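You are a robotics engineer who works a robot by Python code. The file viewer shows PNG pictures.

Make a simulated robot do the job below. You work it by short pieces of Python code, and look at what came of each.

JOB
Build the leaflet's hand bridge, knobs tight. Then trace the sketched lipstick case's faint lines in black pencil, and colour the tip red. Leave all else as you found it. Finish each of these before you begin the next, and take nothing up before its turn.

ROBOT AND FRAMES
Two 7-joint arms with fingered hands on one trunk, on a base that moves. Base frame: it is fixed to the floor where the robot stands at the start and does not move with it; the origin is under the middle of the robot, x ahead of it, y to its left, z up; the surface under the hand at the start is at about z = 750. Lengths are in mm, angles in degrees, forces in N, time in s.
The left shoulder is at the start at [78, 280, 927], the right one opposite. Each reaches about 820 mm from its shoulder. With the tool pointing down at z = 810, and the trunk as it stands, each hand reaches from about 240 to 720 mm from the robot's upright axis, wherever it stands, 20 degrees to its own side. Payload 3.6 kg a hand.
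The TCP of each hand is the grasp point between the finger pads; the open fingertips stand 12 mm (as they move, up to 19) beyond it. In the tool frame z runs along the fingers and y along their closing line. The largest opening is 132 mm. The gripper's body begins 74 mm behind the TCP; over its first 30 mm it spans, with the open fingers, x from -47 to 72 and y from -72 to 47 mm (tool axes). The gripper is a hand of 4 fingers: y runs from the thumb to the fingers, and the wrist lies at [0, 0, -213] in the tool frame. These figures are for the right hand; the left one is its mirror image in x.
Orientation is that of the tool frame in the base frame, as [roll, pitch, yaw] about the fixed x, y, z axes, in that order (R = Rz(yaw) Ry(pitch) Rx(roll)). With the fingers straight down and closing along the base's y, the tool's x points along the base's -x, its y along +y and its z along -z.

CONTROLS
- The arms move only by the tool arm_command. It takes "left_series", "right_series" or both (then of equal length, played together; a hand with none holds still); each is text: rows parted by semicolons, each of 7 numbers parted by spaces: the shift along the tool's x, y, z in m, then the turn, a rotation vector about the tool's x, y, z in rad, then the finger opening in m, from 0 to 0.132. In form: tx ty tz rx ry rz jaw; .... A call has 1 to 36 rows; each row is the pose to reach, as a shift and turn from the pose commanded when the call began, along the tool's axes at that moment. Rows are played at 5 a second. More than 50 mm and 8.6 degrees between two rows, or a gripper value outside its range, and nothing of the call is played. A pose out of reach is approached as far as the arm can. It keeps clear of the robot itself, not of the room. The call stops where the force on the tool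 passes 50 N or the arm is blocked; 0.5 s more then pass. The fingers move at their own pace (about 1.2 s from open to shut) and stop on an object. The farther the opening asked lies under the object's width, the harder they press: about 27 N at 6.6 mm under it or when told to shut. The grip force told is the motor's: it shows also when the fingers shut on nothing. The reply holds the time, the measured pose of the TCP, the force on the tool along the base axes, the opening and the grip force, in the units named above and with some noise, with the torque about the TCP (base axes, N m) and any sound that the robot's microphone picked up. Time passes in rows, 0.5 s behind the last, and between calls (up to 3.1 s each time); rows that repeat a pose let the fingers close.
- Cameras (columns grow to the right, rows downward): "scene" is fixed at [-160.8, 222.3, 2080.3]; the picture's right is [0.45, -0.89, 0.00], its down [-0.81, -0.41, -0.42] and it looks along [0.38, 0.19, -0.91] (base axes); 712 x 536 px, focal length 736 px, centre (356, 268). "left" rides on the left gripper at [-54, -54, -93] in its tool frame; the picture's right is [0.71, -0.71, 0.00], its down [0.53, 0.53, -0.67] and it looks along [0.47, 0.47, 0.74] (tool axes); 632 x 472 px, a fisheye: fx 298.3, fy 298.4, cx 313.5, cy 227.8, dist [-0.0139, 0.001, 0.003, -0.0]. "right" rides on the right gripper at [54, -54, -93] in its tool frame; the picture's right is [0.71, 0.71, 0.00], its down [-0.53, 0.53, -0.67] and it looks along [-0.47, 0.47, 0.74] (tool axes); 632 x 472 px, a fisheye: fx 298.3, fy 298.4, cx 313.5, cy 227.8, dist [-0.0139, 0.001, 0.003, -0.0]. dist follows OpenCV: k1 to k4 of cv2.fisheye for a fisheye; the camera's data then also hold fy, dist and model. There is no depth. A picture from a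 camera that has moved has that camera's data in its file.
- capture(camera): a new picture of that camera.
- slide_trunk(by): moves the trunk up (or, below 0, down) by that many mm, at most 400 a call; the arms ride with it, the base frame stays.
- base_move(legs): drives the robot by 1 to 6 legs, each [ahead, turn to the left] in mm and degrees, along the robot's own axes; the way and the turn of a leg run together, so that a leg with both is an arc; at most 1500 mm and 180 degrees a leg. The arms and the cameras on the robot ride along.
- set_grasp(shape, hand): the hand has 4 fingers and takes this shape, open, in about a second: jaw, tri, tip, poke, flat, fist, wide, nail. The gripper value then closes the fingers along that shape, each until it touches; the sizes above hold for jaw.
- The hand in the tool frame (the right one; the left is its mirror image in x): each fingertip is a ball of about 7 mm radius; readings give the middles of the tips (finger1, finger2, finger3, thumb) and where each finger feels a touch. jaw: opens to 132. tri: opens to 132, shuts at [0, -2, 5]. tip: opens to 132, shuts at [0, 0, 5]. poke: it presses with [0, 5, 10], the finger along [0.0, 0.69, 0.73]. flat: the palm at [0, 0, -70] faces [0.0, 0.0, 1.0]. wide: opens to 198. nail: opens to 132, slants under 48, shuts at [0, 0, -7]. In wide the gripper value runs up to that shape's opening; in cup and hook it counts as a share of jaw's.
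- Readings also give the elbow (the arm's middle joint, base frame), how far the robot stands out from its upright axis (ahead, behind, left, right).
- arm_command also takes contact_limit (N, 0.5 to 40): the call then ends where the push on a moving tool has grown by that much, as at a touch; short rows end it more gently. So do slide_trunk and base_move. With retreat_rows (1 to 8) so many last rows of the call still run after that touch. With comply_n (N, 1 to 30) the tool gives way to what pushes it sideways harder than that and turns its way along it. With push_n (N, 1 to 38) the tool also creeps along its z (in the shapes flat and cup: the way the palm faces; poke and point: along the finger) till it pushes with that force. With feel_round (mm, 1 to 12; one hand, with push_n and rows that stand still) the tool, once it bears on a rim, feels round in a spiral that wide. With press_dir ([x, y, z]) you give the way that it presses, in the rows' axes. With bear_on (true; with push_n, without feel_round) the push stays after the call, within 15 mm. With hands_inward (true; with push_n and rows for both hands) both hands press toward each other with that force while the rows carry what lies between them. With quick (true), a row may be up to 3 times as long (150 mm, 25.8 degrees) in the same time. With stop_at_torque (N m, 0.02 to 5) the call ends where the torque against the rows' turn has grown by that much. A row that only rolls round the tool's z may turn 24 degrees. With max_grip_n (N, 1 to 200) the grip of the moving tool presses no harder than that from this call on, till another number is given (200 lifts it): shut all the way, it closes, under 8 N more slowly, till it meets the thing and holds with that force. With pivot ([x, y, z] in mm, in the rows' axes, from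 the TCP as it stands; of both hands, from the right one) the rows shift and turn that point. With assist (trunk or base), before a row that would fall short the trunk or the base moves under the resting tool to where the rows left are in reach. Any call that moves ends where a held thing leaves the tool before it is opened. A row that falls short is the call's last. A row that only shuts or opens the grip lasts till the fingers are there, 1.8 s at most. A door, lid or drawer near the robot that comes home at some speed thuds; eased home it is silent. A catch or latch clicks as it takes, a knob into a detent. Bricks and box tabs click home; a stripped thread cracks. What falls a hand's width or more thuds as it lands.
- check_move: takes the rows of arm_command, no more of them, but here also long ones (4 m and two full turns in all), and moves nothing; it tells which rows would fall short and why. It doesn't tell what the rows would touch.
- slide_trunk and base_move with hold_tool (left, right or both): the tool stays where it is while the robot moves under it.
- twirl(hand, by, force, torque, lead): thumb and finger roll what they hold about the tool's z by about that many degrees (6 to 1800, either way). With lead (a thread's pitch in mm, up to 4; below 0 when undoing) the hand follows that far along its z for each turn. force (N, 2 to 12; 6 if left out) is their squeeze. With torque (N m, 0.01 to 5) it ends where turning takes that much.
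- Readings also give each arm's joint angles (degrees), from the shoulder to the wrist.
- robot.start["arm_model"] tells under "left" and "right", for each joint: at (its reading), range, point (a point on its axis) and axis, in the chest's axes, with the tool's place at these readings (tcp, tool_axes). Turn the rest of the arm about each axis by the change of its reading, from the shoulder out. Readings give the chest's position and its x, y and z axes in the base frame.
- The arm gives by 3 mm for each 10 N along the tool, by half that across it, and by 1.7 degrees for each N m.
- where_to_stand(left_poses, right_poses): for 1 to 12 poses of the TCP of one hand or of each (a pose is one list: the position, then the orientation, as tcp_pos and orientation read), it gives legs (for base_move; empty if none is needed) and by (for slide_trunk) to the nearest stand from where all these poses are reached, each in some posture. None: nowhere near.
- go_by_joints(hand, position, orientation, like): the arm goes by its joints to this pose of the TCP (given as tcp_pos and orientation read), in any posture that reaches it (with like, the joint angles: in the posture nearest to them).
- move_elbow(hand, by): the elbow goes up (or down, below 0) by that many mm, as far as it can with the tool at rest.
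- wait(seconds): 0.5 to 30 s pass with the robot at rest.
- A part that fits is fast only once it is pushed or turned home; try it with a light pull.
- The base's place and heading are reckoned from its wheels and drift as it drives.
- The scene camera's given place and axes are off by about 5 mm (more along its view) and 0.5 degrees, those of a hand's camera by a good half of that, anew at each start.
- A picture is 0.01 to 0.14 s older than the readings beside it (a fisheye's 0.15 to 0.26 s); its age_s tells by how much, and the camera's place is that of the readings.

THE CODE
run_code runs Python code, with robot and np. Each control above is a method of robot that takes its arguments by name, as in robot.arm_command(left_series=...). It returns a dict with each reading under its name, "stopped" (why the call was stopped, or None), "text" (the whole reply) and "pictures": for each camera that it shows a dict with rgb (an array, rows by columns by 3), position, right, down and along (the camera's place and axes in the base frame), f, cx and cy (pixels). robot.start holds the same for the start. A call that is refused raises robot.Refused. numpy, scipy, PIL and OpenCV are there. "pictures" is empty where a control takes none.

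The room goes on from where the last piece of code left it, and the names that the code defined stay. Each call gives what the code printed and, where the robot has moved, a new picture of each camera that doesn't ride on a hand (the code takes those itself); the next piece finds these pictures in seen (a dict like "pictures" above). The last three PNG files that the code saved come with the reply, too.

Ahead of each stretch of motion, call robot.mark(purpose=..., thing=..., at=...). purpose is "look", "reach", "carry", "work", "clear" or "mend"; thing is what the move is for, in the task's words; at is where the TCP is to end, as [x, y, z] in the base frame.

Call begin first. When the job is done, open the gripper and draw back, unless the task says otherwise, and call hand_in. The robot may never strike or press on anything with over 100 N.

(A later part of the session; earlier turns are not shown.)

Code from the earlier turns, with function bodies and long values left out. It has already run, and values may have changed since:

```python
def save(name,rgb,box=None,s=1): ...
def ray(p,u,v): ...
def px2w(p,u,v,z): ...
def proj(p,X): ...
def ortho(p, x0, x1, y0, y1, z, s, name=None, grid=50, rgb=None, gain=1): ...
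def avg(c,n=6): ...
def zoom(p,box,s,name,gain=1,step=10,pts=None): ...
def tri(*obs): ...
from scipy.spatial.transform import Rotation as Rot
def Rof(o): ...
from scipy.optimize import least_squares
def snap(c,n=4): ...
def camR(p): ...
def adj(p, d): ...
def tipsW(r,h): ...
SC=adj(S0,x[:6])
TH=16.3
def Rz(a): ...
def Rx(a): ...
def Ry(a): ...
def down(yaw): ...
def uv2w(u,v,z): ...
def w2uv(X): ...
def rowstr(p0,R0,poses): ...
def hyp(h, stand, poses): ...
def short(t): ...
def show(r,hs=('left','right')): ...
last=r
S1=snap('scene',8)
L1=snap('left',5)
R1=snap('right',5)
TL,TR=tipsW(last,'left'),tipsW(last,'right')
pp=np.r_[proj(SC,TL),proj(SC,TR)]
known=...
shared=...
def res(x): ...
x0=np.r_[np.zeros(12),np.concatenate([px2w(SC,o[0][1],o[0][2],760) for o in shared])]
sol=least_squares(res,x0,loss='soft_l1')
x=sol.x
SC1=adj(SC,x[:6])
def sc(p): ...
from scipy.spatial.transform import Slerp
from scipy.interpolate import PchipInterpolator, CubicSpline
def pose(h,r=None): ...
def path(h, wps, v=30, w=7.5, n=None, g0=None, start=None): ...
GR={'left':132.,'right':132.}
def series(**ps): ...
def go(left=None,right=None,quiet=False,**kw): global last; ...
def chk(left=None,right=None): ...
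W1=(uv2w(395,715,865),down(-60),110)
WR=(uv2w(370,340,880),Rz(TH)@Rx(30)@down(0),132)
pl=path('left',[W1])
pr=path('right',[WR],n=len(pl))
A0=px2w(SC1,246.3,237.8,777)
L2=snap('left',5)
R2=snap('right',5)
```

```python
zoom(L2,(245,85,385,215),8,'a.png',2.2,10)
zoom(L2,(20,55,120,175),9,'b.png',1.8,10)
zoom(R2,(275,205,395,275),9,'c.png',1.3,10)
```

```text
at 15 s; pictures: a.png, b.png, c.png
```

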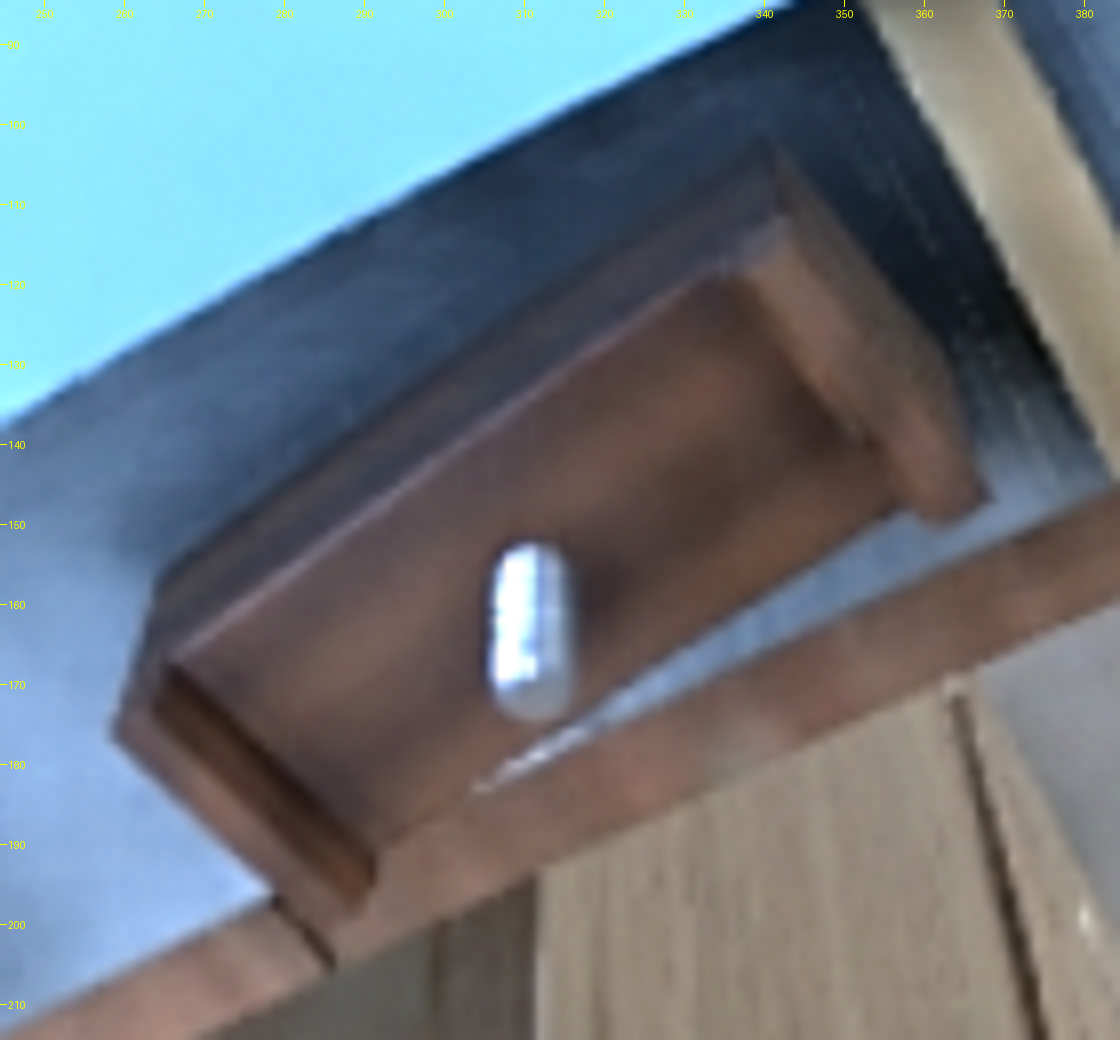

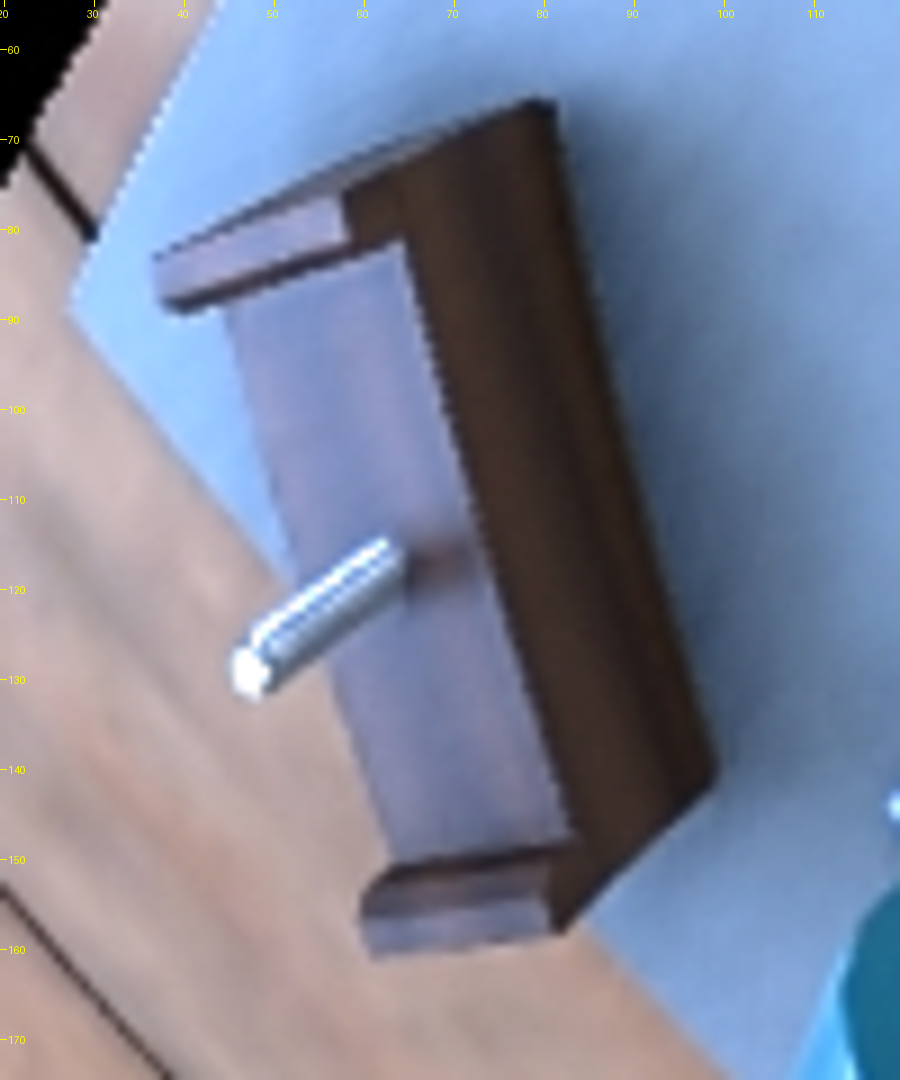

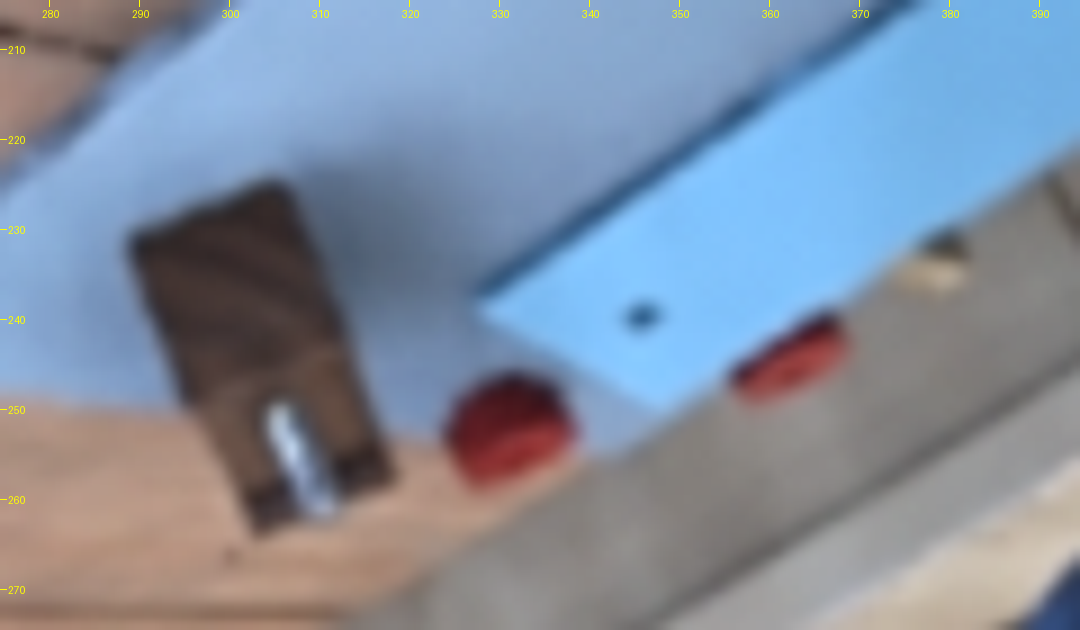

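```python
class BA:
    def __init__(s):
        s.val={}; s.pri={}; s.obs=[]; s.pics={}; s.extra=[]
    def var(s,n,v,sig=None,mu=None):
        s.val[n]=np.atleast_1d(np.array(v,float))
        if sig is not None: s.pri[n]=(s.val[n].copy() if mu is None else np.array(mu,float),np.array(sig,float))
    def pic(s,n,p,cam,sig=(.5,.5,.5,.0015,.0015,.0015)):
        s.pics[n]=(p,cam); s.var('pic_'+n,np.zeros(6),sig)
    def cam(s,n,V=None):
        V=V or s.val; p,c=s.pics[n]; return adj(adj(p,V['pic_'+n]),V['cam_'+c])
    def see(s,pic,f,uv,sig=0.6):
        if isinstance(f,str):
            nm=f
            if nm not in s.val: s.var(nm,px2w(s.cam(pic),uv[0],uv[1],760))
            f=lambda V,nm=nm:V[nm]; f.nm=nm
        s.obs.append((pic,f,np.array(uv,float),sig))
    def solve(s,verbose=True):
        ks=list(s.val); ix=np.cumsum([0]+[len(s.val[k]) for k in ks])
        def un(x): return {k:x[ix[i]:ix[i+1]] for i,k in enumerate(ks)}
        def res(x):
            V=un(x); C={n:s.cam(n,V) for n in s.pics}
            r=[(proj(C[p],f(V))-uv)/sg for p,f,uv,sg in s.obs]
            r+=[np.atleast_1d(e(V,C)) for e in s.extra]
            r+=[(V[k]-m)/sg for k,(m,sg) in s.pri.items()]
            return np.concatenate(r)
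        sol=least_squares(res,np.concatenate([s.val[k] for k in ks]),loss='soft_l1',f_scale=1.5,x_scale='jac',max_nfev=30)
        s.val={k:v.copy() for k,v in un(sol.x).items()}
        cov=np.linalg.pinv(sol.jac.T@sol.jac); s.sd=un(np.sqrt(np.abs(np.diag(cov))))
        e=sol.fun[:2*len(s.obs)].reshape(-1,2)
        if verbose:
            print('rms',np.sqrt((e**2).mean()).round(2))
            for (p,f,uv,sg),ee in zip(s.obs,e):
                if np.hypot(*ee)>2.5: print('  big',p,getattr(f,'nm',''),uv,ee*sg)
    def p(s,*ks):
        for k in ks: print(k,s.val[k],'+-',s.sd[k])
B=BA()
B.var('cam_L',np.zeros(6),[2.5]*3+[.005]*3); B.var('cam_R',np.zeros(6),[2.5]*3+[.005]*3); B.var('cam_S',np.zeros(6),[5,5,8,.005,.005,.005])
B.pic('S',SC1,'S',[.01]*3+[1e-5]*3); B.pic('R1',R1,'R',[1]*3+[.002]*3); B.pic('R2',R2,'R'); B.pic('L2',L2,'L')
B.var('dim',[37,14,31,25,32,45]) # half length, half width, inner half length, body, lip, stud top
B.var('zm',[751]); B.var('A',[362,714,69.8]); B.var('B',[185,816,24])
def bp(n,s_,t_,k):
    def f(V):
        a,b,a2,h1,h2,h3=V['dim']; x,y,th=V[n]
        s,z={'bot':(a,0),'lip':(a,h2),'in':(a2,h1),'top':(0,h3),'base':(0,h1)}[k]
        c,sn=np.cos(np.radians(th)),np.sin(np.radians(th))
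        return np.array([x+c*s*s_-sn*b*t_,y+sn*s*s_+c*b*t_,V['zm'][0]+z])
    f.nm=f'{n}{s_}{t_}{k}'; return f
for pic,n,L in [('L2','A',[(-1,1,'bot',80.8,65.3),(1,1,'bot',99.3,140.5),(1,1,'lip',81.5,158.5),(1,-1,'lip',61,161),(-1,-1,'lip',36.3,83.3),(-1,1,'lip',57,76),(-1,1,'in',64.5,81),(1,1,'in',83.3,148),(1,-1,'in',63.2,150.5),(0,0,'top',47.3,129.3),(0,0,'base',62,117.5)]),
 ('L2','B',[(-1,-1,'bot',341,101.5),(1,-1,'bot',264.5,157.5),(1,-1,'lip',258.3,176.3),(-1,1,'lip',368.5,146.7),(1,-1,'in',266.3,167.3),(0,0,'top',311,169.5),(0,0,'base',310.7,156.5)]),
 ('R2','A',[(-1,-1,'bot',288.3,230.7),(-1,1,'bot',306,224),(1,-1,'lip',302.7,264.3),(1,1,'lip',319,258),(0,0,'top',310,261)]),
 ('R1','B',[(0,0,'top',329,305)]),
 ('S','A',[(-1,1,'bot',254.3,257.7),(-1,-1,'bot',264.3,249),(1,1,'lip',228.5,229.5),(1,-1,'lip',238.5,221),(0,0,'top',244.8,233.5)]),
 ('S','B',[(0,0,'top',151.2,285.6),(-1,-1,'bot',160.2,311.2),(-1,1,'bot',146,310.7),(1,1,'lip',148.5,271.7),(1,-1,'lip',162.7,271.7)])]:
    for s_,t_,k,u,v in L: B.see(pic,bp(n,s_,t_,k),(u,v),0.7)
B.var('D',[199.5,756.4,14.6,765]); B.var('ddim',[135,30,118.7])
def dp(n,s_,t_,k='c'):
    def f(V):
        a,b,hh=V['ddim']; x,y,th,z=V[n]; s=hh if k=='h' else a
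        c,sn=np.cos(np.radians(th)),np.sin(np.radians(th))
        return np.array([x+c*s*s_-sn*b*t_,y+sn*s*s_+c*b*t_,z])
    f.nm=f'{n}{s_}{t_}{k}'; return f
for pic,L in [('S',[(1,0,'h',203.6,245),(-1,0,'h',166.2,355.8),(-1,-1,'c',179,368.3),(-1,1,'c',148,360),(1,1,'c',192.3,233),(1,-1,'c',220.7,242.3)]),
 ('R1',[(-1,0,'h',388,210.4),(-1,-1,'c',388.7,179.5),(-1,1,'c',415.3,224),(1,1,'c',237,311.5)]),
 ('R2',[(1,0,'h',346,239.7),(1,-1,'c',327.3,239),(1,1,'c',348.3,250.5)]),('L2',[(1,-1,'c',118.6,144.5),(-1,1,'c',475.7,31)])]:
    for s_,t_,k,u,v in L: B.see(pic,dp('D',s_,t_,k),(u,v),0.7)
for nm,L in {'matNR':[('S',243,386),('R1',313,70)],'matFR':[('S',283,231.5),('R2',252,245),('L2',27.3,89)],'K2':[('S',171.4,236),('L2',194.3,220.5)],'pin':[('S',346.2,332.8),('R1',85.6,59.7),('R2',237,95.5)],'cab':[('S',112.5,252),('L2',315,279)]}.items():
    for pic,u,v in L: B.see(pic,nm,(u,v),1)
B.solve(); B.p('dim','zm','A','B','D','ddim','matNR','matFR','K2','pin','cab','cam_L','cam_R','cam_S')
```

```text
rms 1.5
  big L2 A00top [ 47.3 129.3] [ 1.25 -1.31]
  big S D11c [192.3 233. ] [-0.69  1.96]
  big R1 D-11c [415.3 224. ] [ 0.54 -2.33]
  big R1 D11c [237.  311.5] [ 1.62 -2.04]
  big R2 D1-1c [327.3 239. ] [0.81 4.08]
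  big R2 D11c [348.3 250.5] [-0.81 -3.98]
  big L2 D1-1c [118.6 144.5] [-7.72  0.27]
dim [35.44 13.4  29.33 22.19 28.62 40.25] +- [0.28 0.22 0.37 0.66 0.63 0.85]
zm [759.66] +- [2.27]
A [361.19 712.31  72.42] +- [2.41 2.35 0.47]
B [184.91 812.86  23.41] +- [2.07 2.44 0.49]
D [198.83 751.84  14.54 771.83] +- [2.15 2.32 0.26 2.46]
ddim [134.64  30.87 117.53] +- [0.93 0.53 0.9 ]
matNR [102.78 574.05 750.01] +- [ 2.77  4.11 16.66]
matFR [417.45 662.46 756.86] +- [2.86 2.57 2.59]
K2 [301.53 849.03 771.98] +- [4.53 4.49 6.06]
pin [282.58 451.13 753.62] +- [2.28 2.57 2.43]
cab [211.25 920.54 796.76] +- [2.67 4.91 4.56]
cam_L [-0.52 -1.38 -0.62  0.   -0.   -0.  ] +- [1.96 2.22 2.01 0.   0.   0.  ]
cam_R [-0.29  2.67 -2.25  0.    0.   -0.  ] +- [1.96 2.32 2.21 0.   0.   0.  ]
cam_S [-0.64 -0.41  5.3   0.    0.   -0.  ] +- [4.15 4.14 6.84 0.   0.   0.  ]
at 15 s; pictures: none, as the robot has not moved
```

```python
B.var('D',[199.5,756.4,14.6,765,10,0])
def DR(V,n='D'):
    x,y,th,z,ro,pi=V[n]; return np.array([x,y,z]),Rz(th)@Ry(pi)@Rx(ro)
def dp(n,s_,t_,k='c',dz=0):
    def f(V):
        a,b,hh=V['ddim']; s=hh if k=='h' else a; o,R=DR(V,n)
        return o+R@np.array([s*s_,b*t_,dz])
    f.nm=f'{n}{s_}{t_}{k}'; return f
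B.obs=[o for o in B.obs if not getattr(o[1],'nm','').startswith('D')]
for pic,L in [('S',[(1,0,'h',203.6,245),(-1,0,'h',166.2,355.8),(-1,-1,'c',179,368.3),(-1,1,'c',148,360),(1,1,'c',192.3,233),(1,-1,'c',220.7,242.3)]),
 ('R1',[(-1,0,'h',388,210.4),(-1,-1,'c',388.7,179.5),(-1,1,'c',415.3,224),(1,1,'c',237,311.5)]),
 ('R2',[(1,0,'h',346,239.7),(1,-1,'c',327.3,239),(1,1,'c',348.3,250.5)]),('L2',[(1,-1,'c',118.6,144.5),(-1,1,'c',475.7,31)])]:
    for s_,t_,k,u,v in L: B.see(pic,dp('D',s_,t_,k),(u,v),0.7)
B.solve(); B.p('dim','zm','A','B','D','ddim','matNR','matFR','K2','pin','cab','cam_L','cam_R','cam_S')
zoom(R1,(220,170,430,330),6,'a.png',1.3,10)
zoom(L2,(160,0,500,260),3.8,'b.png',1.5,10)
```

```text
rms 0.5
dim [35.59 13.43 29.42 22.22 28.74 40.85] +- [0.27 0.22 0.36 0.66 0.63 0.82]
zm [758.17] +- [2.1]
A [362.16 712.45  72.48] +- [2.41 2.31 0.46]
B [185.32 813.36  23.37] +- [2.11 2.41 0.48]
D [200.19 753.63  14.33 768.97  15.99  -0.4 ] +- [2.16 2.28 0.27 2.22 1.36 0.4 ]
ddim [134.82  28.55 117.75] +- [0.84 0.41 0.87]
matNR [103.36 573.18 749.48] +- [ 2.81  4.19 17.03]
matFR [418.69 662.53 755.2 ] +- [2.84 2.51 2.43]
K2 [302.93 850.3  769.57] +- [4.56 4.49 6.1 ]
pin [282.49 449.49 753.93] +- [2.23 2.5  2.28]
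cab [211.65 921.44 795.64] +- [2.69 4.94 4.54]
cam_L [-1.42 -1.42 -0.44  0.   -0.   -0.  ] +- [2.04 2.13 2.02 0.   0.   0.  ]
cam_R [-0.42  0.93 -3.12  0.   -0.   -0.  ] +- [1.98 1.99 2.29 0.   0.   0.  ]
cam_S [-0.63 -0.44  3.23  0.    0.    0.  ] +- [4.16 4.13 6.56 0.   0.   0.  ]
at 15 s; pictures: a.png, b.png
```

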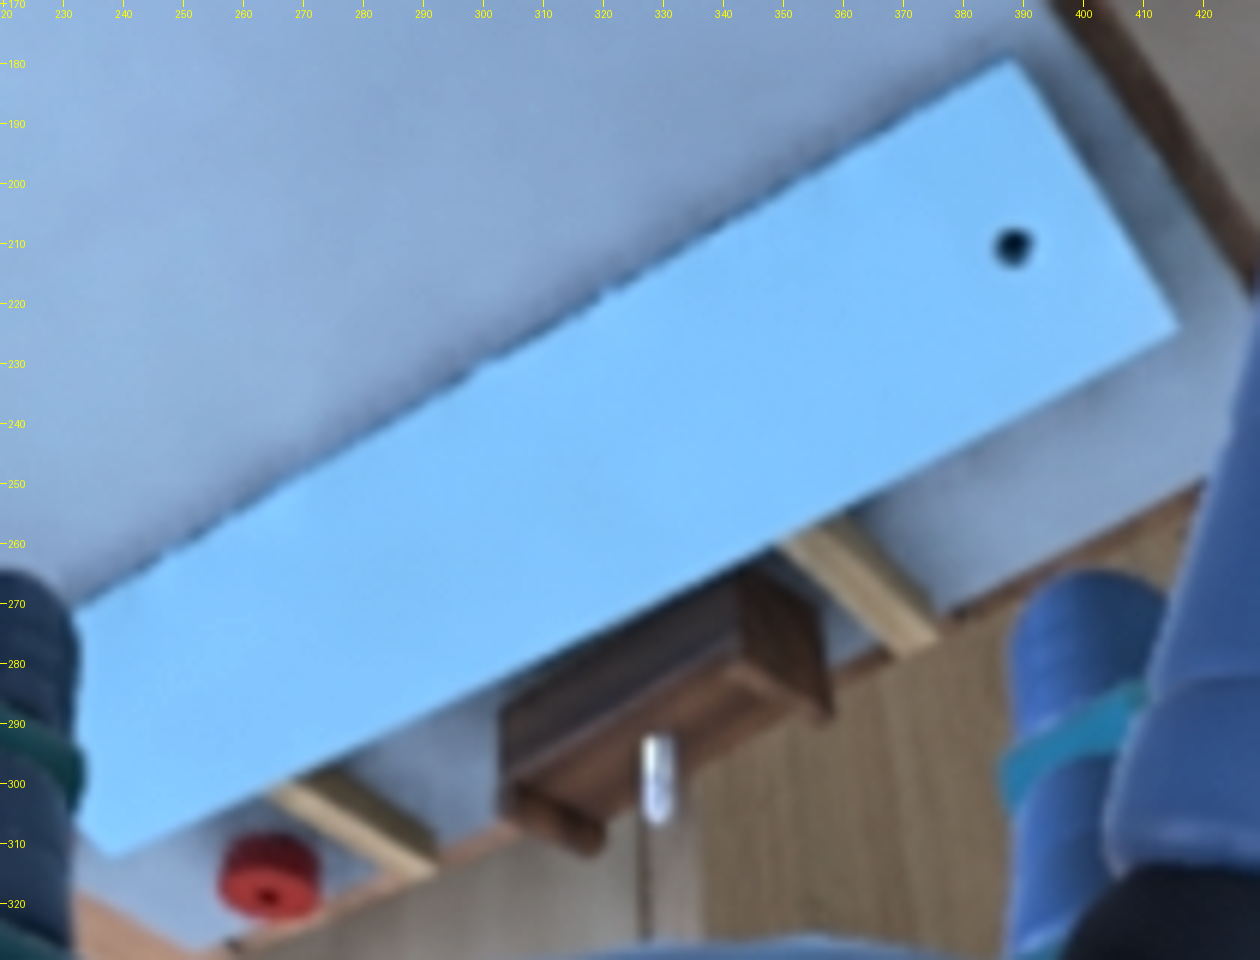

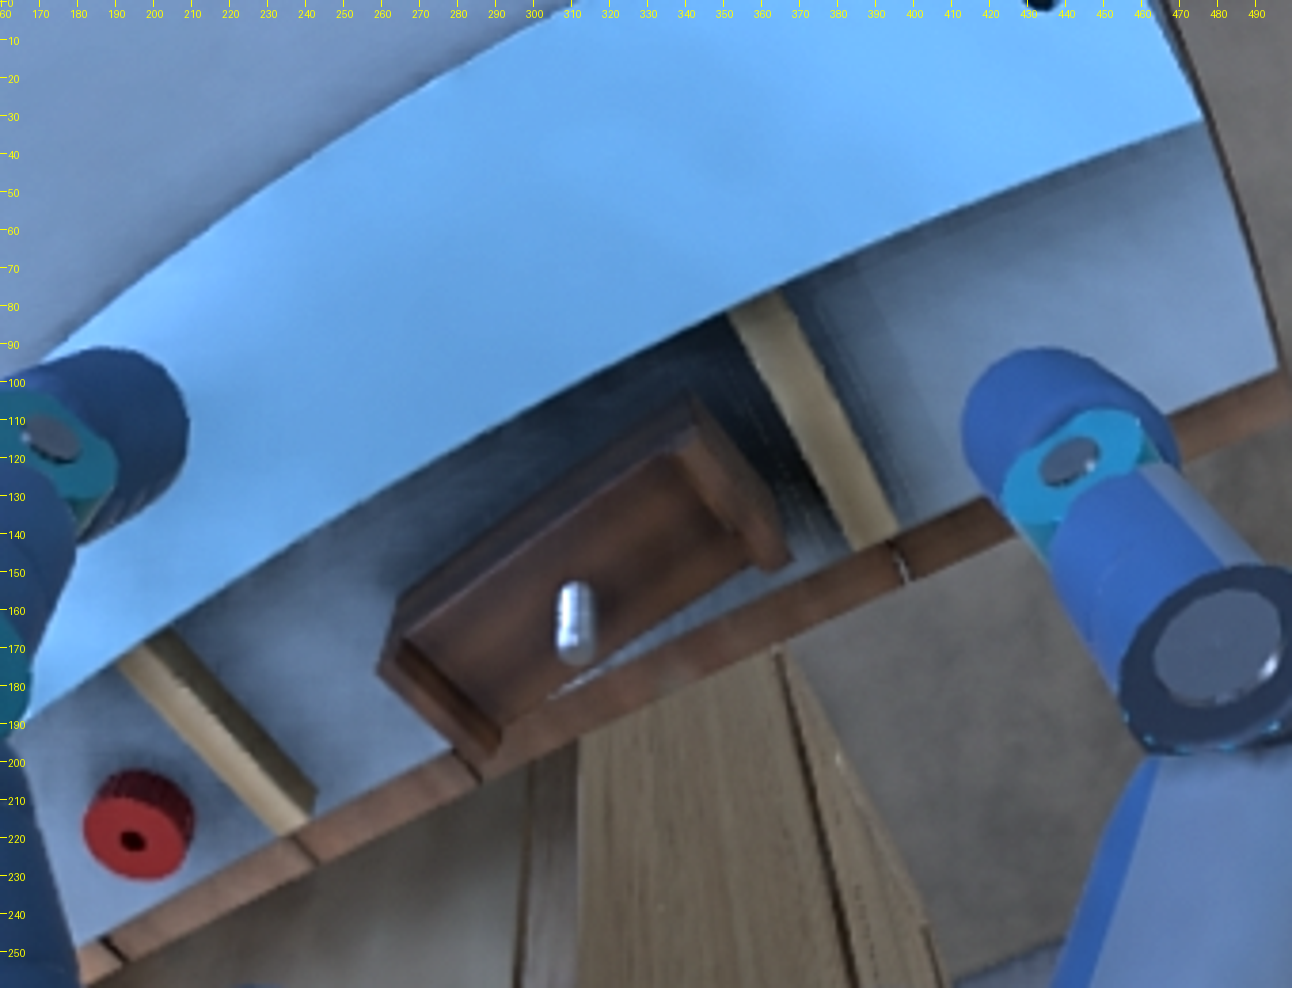

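```python
CS,CL2,CR2=B.cam('S'),B.cam('L2'),B.cam('R2')
print('foot',tri((CS,229,122),(CL2,54,286),(CR2,257,316)))
for (a,b,s) in [((49,289),(21,385),(202,30)),((57,292),(29,397),(192,38))]:
    n=np.cross(ray(CL2,*a),ray(CL2,*b)); d=ray(CS,*s); t=n@(CL2['position']-CS['position'])/(n@d); print('elbow',CS['position']+t*d)
for (a,b,s) in [((254,318),(262,342),(202,30)),((260,316),(272,340),(192,38))]:
    n=np.cross(ray(CR2,*a),ray(CR2,*b)); d=ray(CS,*s); t=n@(CR2['position']-CS['position'])/(n@d); print('elbowR',CS['position']+t*d)
rim=[(240,105),(243,120),(255,130),(270,132),(290,126),(308,113),(319,98)]
for z in (1000,1040,1080,1120):
    Q=np.array([px2w(CS,u,v,z) for u,v in rim]); print(z,'gap to axis over block A',np.hypot(Q[:,0]-362,Q[:,1]-712).min().round(),'top',px2w(CS,259,45,z+130))
zoom(R2,(225,270,305,350),10,'a.png',1.5,10)
```

```text
foot (array([578.5, 877.3, 797.1]), [0.2, 2.4, 2.2])
elbow [ 612.99  918.95 1015.22]
elbow [ 587.2   924.64 1016.18]
elbowR [ 615.85  921.56 1011.25]
elbowR [ 489.36  831.55 1156.4 ]
1000 gap to axis over block A 107.0 top [ 545.13  742.19 1130.  ]
1040 gap to axis over block A 84.0 top [ 515.64  720.15 1170.  ]
1080 gap to axis over block A 66.0 top [ 486.15  698.11 1210.  ]
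1120 gap to axis over block A 49.0 top [ 456.65  676.07 1250.  ]
at 15 s; pictures: a.png
```

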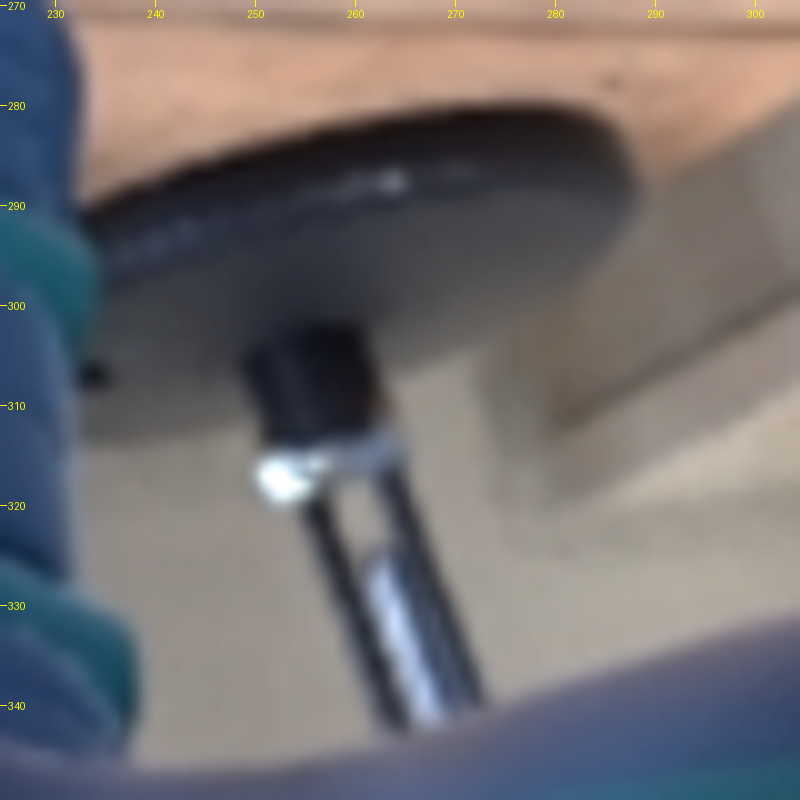

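```python
r=robot.set_grasp(shape='tip',hand='left'); last=r; GR['left']=132; show(r,('left',))
Lt=snap('left',3); print(Lt['position'])
A0=np.r_[B.val['A'][:2],783]
pl=path('left',[(np.array([275,750,848]),down(-130),105),(A0+[-8,0,42],down(-197.5),86)])
chk(pl)
r=go(pl)
L3=snap('left',5); print(pl[-1][0],L3['position'],Rof(last['left_orientation']).T@(L3['position']-np.array(last['left_tcp_pos'])))
zoom(L3,(0,0,632,472),2.2,'a.png',1.3,20)
```

```text
stopped: None clock 16.2
left [175.7, 796.2, 865.8] [180.0, -0.1, 120.1] F [0.0, 0.2, 0.2] M [0.04, 0.01, 0.0] w 132.1 gf 0.0
   tips [[-94.9, 0.7, -7.8], [0.1, 72.9, 5.1], [94.5, 0.3, -7.6], [-0.6, -73.6, 4.8]] J [101.8, 58.9, -62.7, 99.6, 104.0, -102.5, 73.9] elbow [-48.3, 970.4, 1013.0]
[156.8 723.  958.5]
[20] every row is in reach
stopped: None clock 20.7
left [356.0, 712.9, 825.6] [180.0, -0.1, -17.4] F [0.0, 0.2, 0.3] M [-0.03, 0.0, 0.0] w 85.6 gf 0.1
   tips [[-95.9, 0.5, -9.7], [0.1, 49.2, 5.6], [92.0, 0.1, -6.4], [0.4, -49.9, 4.9]] J [109.5, 17.0, -67.1, 34.8, 89.8, -99.6, -88.2] elbow [77.6, 780.7, 991.6]
  > left joints allow a turn about the tool's z of: [80.0, -260.0]
[354.16 712.45 825.  ] [319.8 780.9 918.5] [-54.72 -54.06 -93.  ]
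at 21 s; pictures: scene, a.png
```

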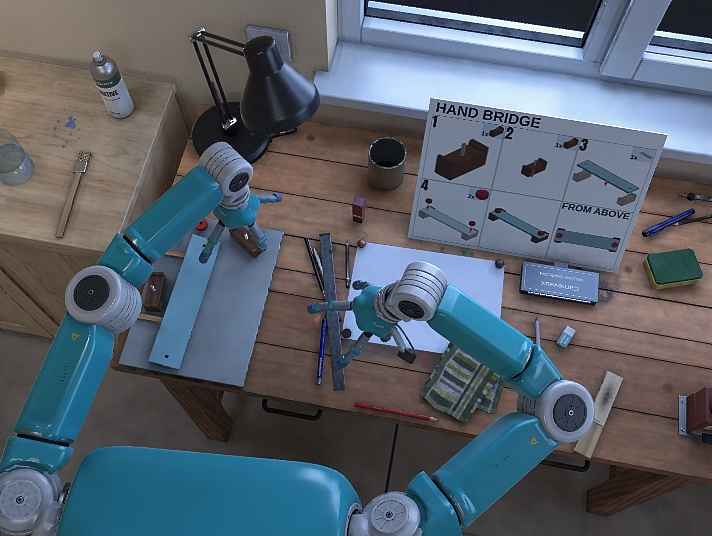

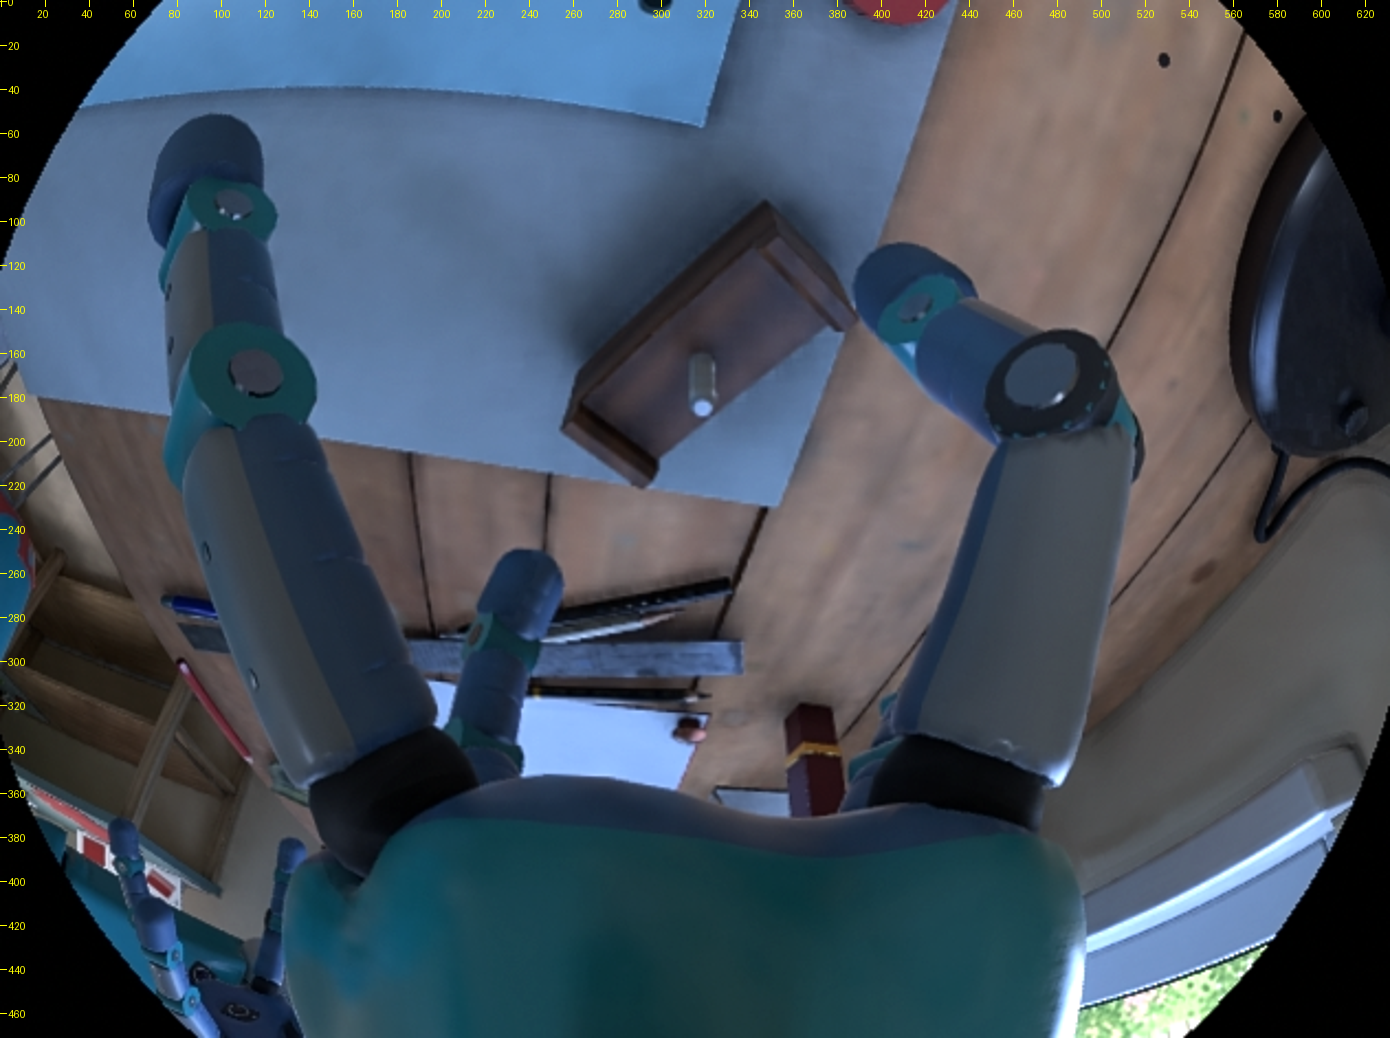

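```python
B.pic('L3',L3,'L',(.7,.7,.7,.002,.002,.002))
def blockpts(n,V=None):
    V=V or B.val
    return np.array([bp(n,s,t,k)(V) for k in('bot','lip','in') for s in(1,-1) for t in(1,-1)]+[bp(n,0,0,'top')(V),bp(n,0,0,'base')(V)])
zoom(L3,(245,80,400,235),7,'a.png',2.0,10,proj(B.cam('L3'),blockpts('A')))
```

```text
at 21 s; pictures: a.png
```

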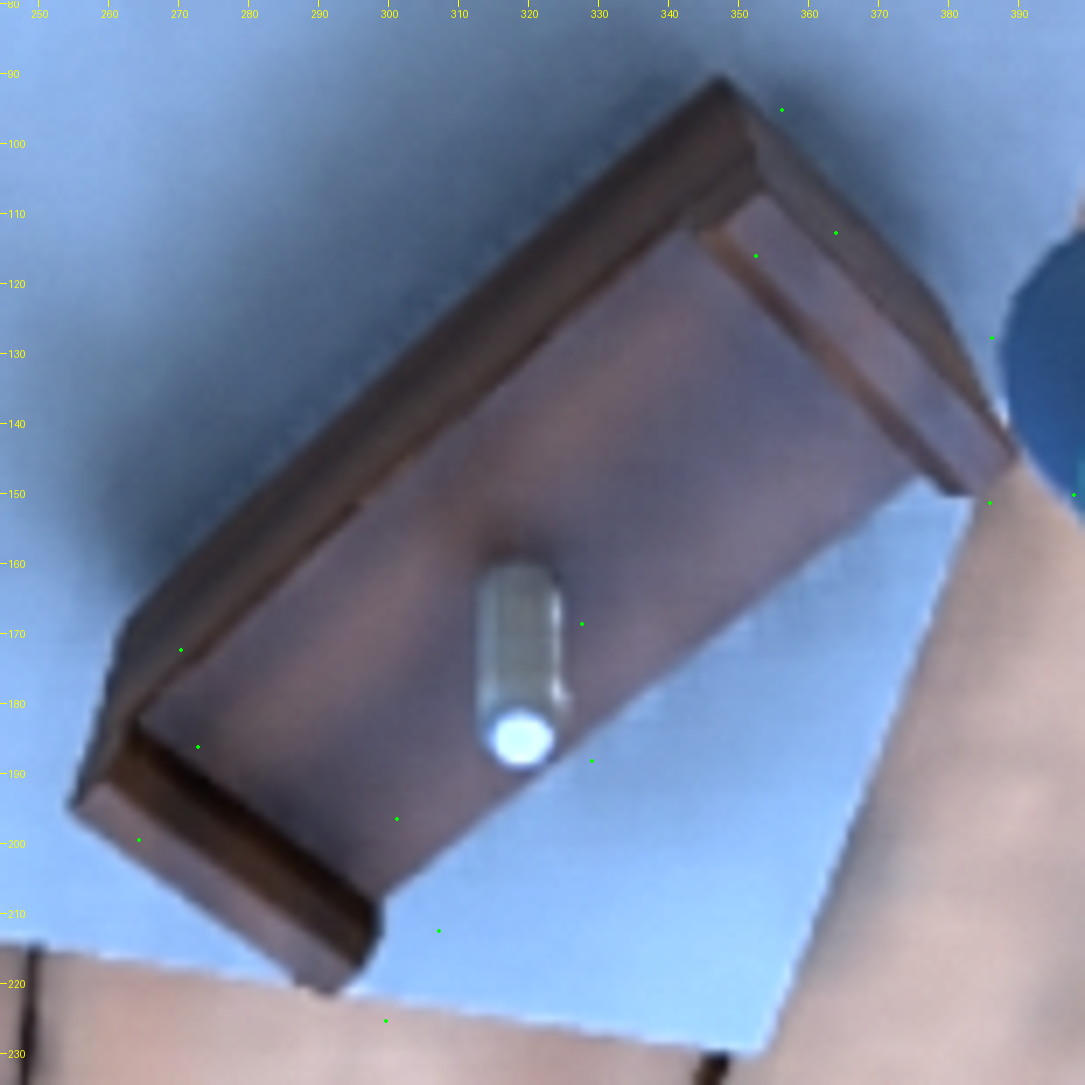

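```python
for s_,t_,k,u,v in [(1,1,'bot',347.5,90),(-1,1,'bot',262,168.3),(-1,1,'lip',253.8,194.5),(-1,-1,'lip',291.5,222.3),(1,-1,'lip',390,145),(1,1,'lip',353.5,107),(-1,1,'in',263.7,182),(-1,-1,'in',298.8,208),(1,-1,'in',376,147.5),(0,0,'top',319,185.2),(1,-1,'bot',378,121)]:
    B.see('L3',bp('A',s_,t_,k),(u,v),0.7)
B.see('L3',dp('D',1,-1),(320,57.3),0.7); B.see('L3','matFR',(353.5,230.3),0.7)
for nm,L in {'nail1':[('S',198,207.5),('L3',528.3,26.7)],'nail2':[('S',206,190),('L3',580,52.5)],'pin2':[('S',361,243),('R1',41.3,181.5),('L3',312,331)],'penTip':[('S',346.8,239.5),('R1',58,193.5),('L3',322.5,315.3)],'redTip':[('S',438,420),('L3',113.5,346)]}.items():
    for pic,u,v in L: B.see(pic,nm,(u,v),1)
B.extra.append(lambda V,C:np.array([V['matFR'][2]-V['zm'][0],V['matNR'][2]-V['zm'][0],V['nail1'][2]-V['nail2'][2]])/0.5)
B.solve(); B.p('dim','zm','A','B','D','ddim','matNR','matFR','K2','pin','nail1','nail2','redTip','cam_L','cam_R','cam_S','pic_L2','pic_L3')
T3=tipsW(last,'left')
def ballpts(p,c,r=7,n=40):
    d=c-p['position']; D=np.linalg.norm(d); d/=D; a=np.cross(d,[0.3,0.2,1]); a/=np.linalg.norm(a); b=np.cross(d,a)
    t=np.linspace(0,2*np.pi,n,endpoint=False)
    return proj(p,c-d*r*r/D+r*np.sqrt(1-r*r/D/D)*(np.outer(np.cos(t),a)+np.outer(np.sin(t),b)))
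zoom(L3,(50,30,480,330),3,'a.png',1.6,20,np.concatenate([ballpts(B.cam('L3'),c) for c in T3]))
```

```text
rms 1.04
  big L2 B00top [311.  169.5] [0.21 2.04]
  big S nail1 [198.  207.5] [ 1.03 -9.38]
  big S nail2 [206. 190.] [-5.59 -2.13]
dim [35.62 13.45 29.06 22.78 29.25 41.9 ] +- [0.23 0.15 0.28 0.51 0.49 0.65]
zm [757.37] +- [1.98]
A [359.38 713.68  72.53] +- [0.8  0.69 0.29]
B [182.79 814.48  23.43] +- [0.73 0.82 0.48]
D [197.7  754.67  14.37 768.84  15.94  -0.41] +- [0.66 0.66 0.25 2.07 1.3  0.37]
ddim [134.75  28.53 117.66] +- [0.67 0.38 0.79]
matNR [100.19 572.56 757.36] +- [1.24 1.44 2.04]
matFR [415.31 664.44 756.69] +- [1.21 1.09 2.05]
K2 [300.34 851.55 769.48] +- [3.97 3.81 5.97]
pin [280.21 450.72 753.14] +- [1.38 1.69 2.17]
nail1 [368.49 814.26 843.28] +- [5.91 3.97 9.25]
nail2 [389.45 824.1  843.27] +- [8.44 5.13 9.25]
redTip [204.87 225.6  750.9 ] +- [2.25 2.92 3.42]
cam_L [ 1.23 -2.14 -0.13 -0.   -0.   -0.  ] +- [0.9  1.49 1.48 0.   0.   0.  ]
cam_R [ 1.33 -0.01 -2.89  0.    0.   -0.  ] +- [1.53 1.82 2.   0.   0.   0.  ]
cam_S [-0.77  0.6   3.46 -0.   -0.    0.  ] +- [4.09 4.04 6.35 0.   0.   0.  ]
pic_L2 [-0.07 -0.02 -0.12  0.   -0.   -0.  ] +- [0.5  0.48 0.48 0.   0.   0.  ]
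pic_L3 [ 0.22 -0.12  0.23 -0.    0.   -0.  ] +- [0.71 0.65 0.65 0.   0.   0.  ]
at 21 s; pictures: a.png
```

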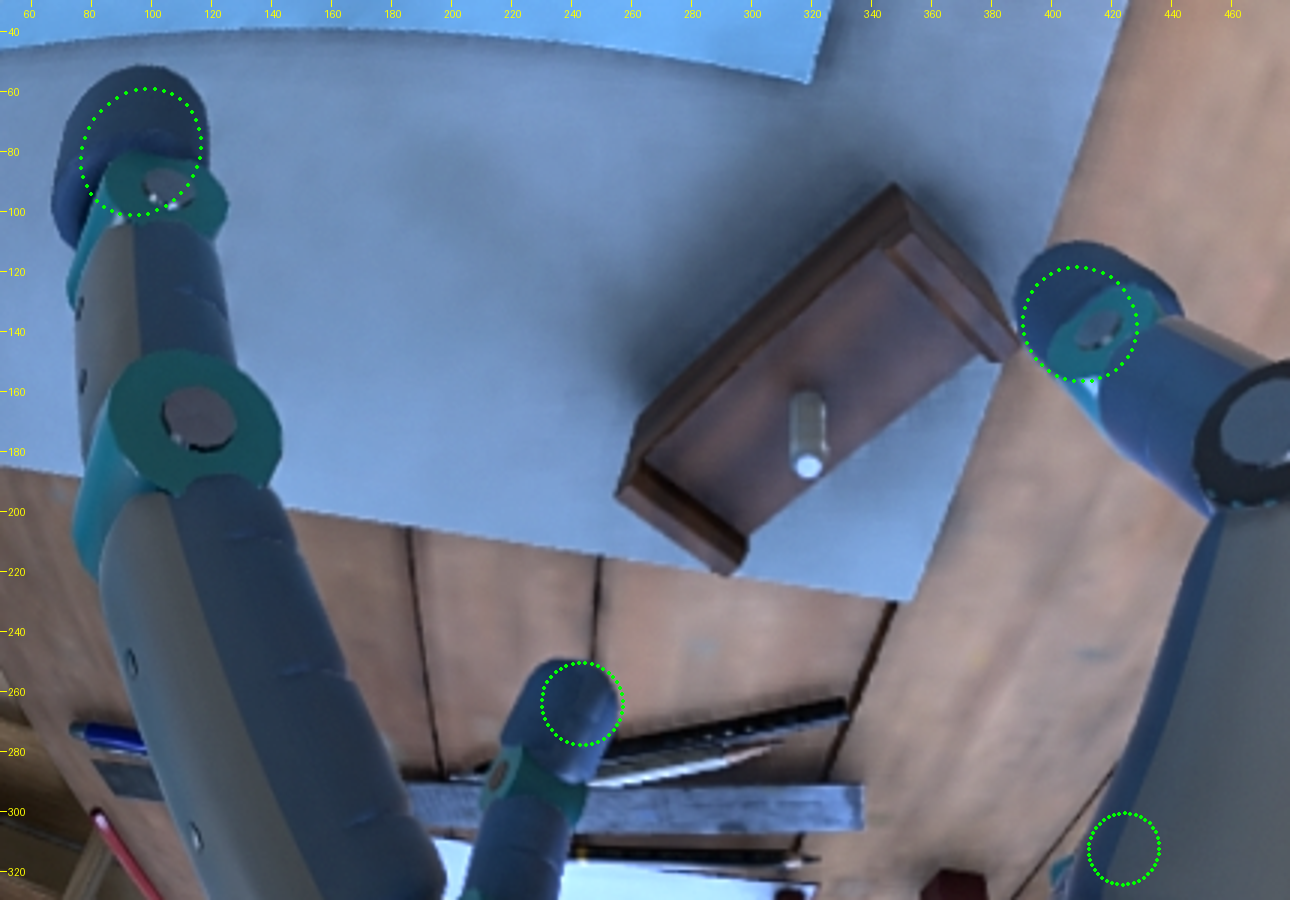

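```python
B.obs=[o for o in B.obs if not getattr(o[1],'nm','').startswith('nail')]
del B.val['nail1'],B.val['nail2']
for nm,L in {'nail1':[('S',209,169),('L3',580,52.5)],'nail2':[('S',206,190),('L3',528.3,26.7)]}.items():
    for pic,u,v in L: B.see(pic,nm,(u,v),1)
B.solve(); B.p('dim','zm','A','B','D','nail1','nail2','cam_L')
zm=B.val['zm'][0]; A=B.val['A'].copy()
# the picture's pose and the TCP reading differ a little: work from the camera's frame
pl=path('left',[(np.array([A[0],A[1],zm+50]),down(A[2]-270),84),(np.array([A[0],A[1],zm+26]),down(A[2]-270),84)],v=16)
r=go(pl,contact_limit=8)
L4=snap('left',4); print(pl[-1][0],L4['position'],Rof(last['left_orientation']).T@(L4['position']-np.array(last['left_tcp_pos'])))
B.pic('L4',L4,'L',(.7,.7,.7,.002,.002,.002))
zoom(L4,(190,90,470,330),4.5,'a.png',1.8,10,proj(B.cam('L4'),blockpts('A')))
```

```text
rms 0.59
  big L2 B00top [311.  169.5] [0.25 1.97]
dim [35.69 13.48 29.12 22.86 29.32 41.99] +- [0.23 0.15 0.28 0.51 0.49 0.66]
zm [757.84] +- [1.96]
A [359.42 713.6   72.52] +- [0.8  0.68 0.29]
B [182.63 814.37  23.45] +- [0.73 0.81 0.48]
D [197.62 754.52  14.43 769.51  16.    -0.28] +- [0.66 0.65 0.25 2.06 1.29 0.36]
nail1 [478.29 877.4  750.07] +- [4.9  3.34 5.84]
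nail2 [430.43 854.84 750.07] +- [3.63 2.71 5.85]
cam_L [ 1.09 -1.44 -0.87 -0.    0.   -0.  ] +- [0.89 1.45 1.49 0.   0.   0.  ]
stopped: None clock 22.8
left [359.5, 714.1, 785.3] [180.0, -0.2, -17.3] F [0.0, -1.2, 0.3] M [-0.01, 0.03, -0.01] w 85.1 gf 0.1
   tips [[-95.9, 0.5, -9.7], [-0.3, 48.8, 4.2], [92.4, -0.3, -5.3], [-0.2, -48.9, 5.3]] J [105.5, 16.4, -67.5, 35.9, 87.8, -96.2, -87.8] elbow [79.0, 781.1, 965.4]
  > left joints allow a turn about the tool's z of: [80.0, -260.0]
[359.42 713.6  783.84] [322.9 782.1 876.9] [-54.85 -54.04 -91.79]
at 23 s; pictures: scene, a.png
```

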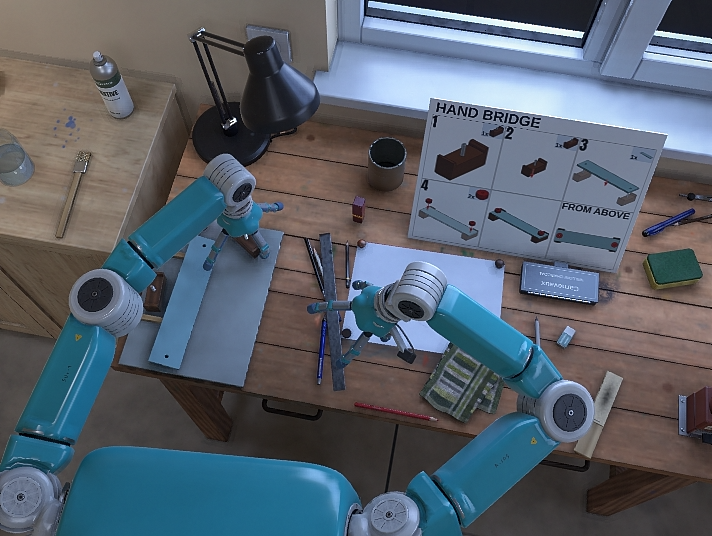

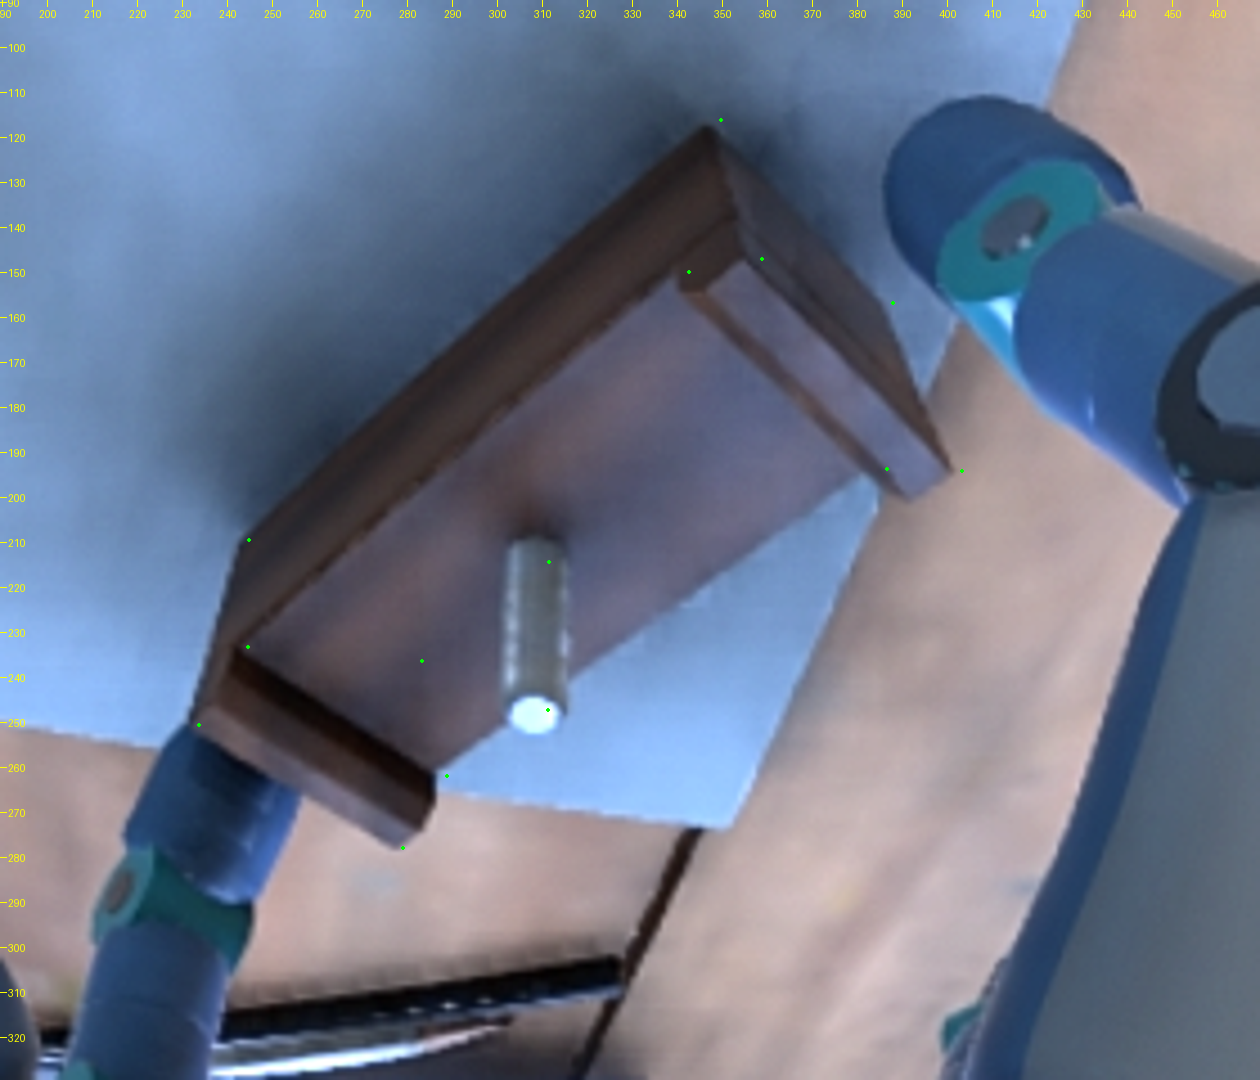

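```python
for s_,t_,k,u,v in [(1,1,'bot',347,116.8),(-1,1,'bot',242.8,210),(-1,1,'lip',231.8,250.5),(-1,-1,'lip',278.5,278.5),(1,-1,'lip',401.5,194),(1,1,'lip',356,147),(-1,1,'in',242,233.5),(-1,-1,'in',286.3,261),(1,-1,'in',383.5,193.5),(0,0,'top',308.2,248.2),(1,1,'in',339.8,150.3)]:
    B.see('L4',bp('A',s_,t_,k),(u,v),0.7)
B.see('L4','matFR',(352,274),0.7)
B.solve(); B.p('dim','zm','A','cam_L','pic_L4')
def grip(h,g,n=2,**kw):
    global last
    row='0 0 0 0 0 0 %.4f'%(g/1000)
    r=robot.arm_command(**{h+'_series':'; '.join([row]*n)},**kw); last=r; GR[h]=g; show(r,(h,)); return r
r=grip('left',60,2,max_grip_n=14)
L5=snap('left',4); print(L5['position'])
zoom(L5,(190,90,470,330),4.5,'a.png',1.8,10,proj(B.cam('L4'),blockpts('A')))
```

```text
rms 0.61
  big L2 B00top [311.  169.5] [0.25 2.17]
dim [35.71 13.47 29.13 22.63 29.2  42.1 ] +- [0.22 0.12 0.22 0.39 0.39 0.49]
zm [757.92] +- [1.95]
A [359.12 713.53  72.56] +- [0.73 0.61 0.25]
cam_L [ 1.23 -1.64 -0.98 -0.    0.   -0.  ] +- [0.81 1.42 1.47 0.   0.   0.  ]
pic_L4 [ 0.45 -0.06 -0.06 -0.    0.    0.  ] +- [0.57 0.51 0.54 0.   0.   0.  ]
stopped: None clock 24.1
left [359.4, 714.0, 784.9] [180.0, -0.2, -17.3] F [0.3, -0.8, -0.2] M [0.02, -0.01, -0.01] w 66.7 gf 14.5
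   tips [[-85.7, 0.3, -2.5], [0.0, 39.7, 5.0], [85.0, -0.6, -0.9], [-0.3, -40.7, 4.8]] J [105.5, 16.4, -67.5, 36.1, 87.8, -96.2, -87.7] elbow [79.0, 781.1, 965.4]
  > left joints allow a turn about the tool's z of: [80.0, -260.0]
[322.7 781.9 876.5]
at 24 s; pictures: scene, a.png
```

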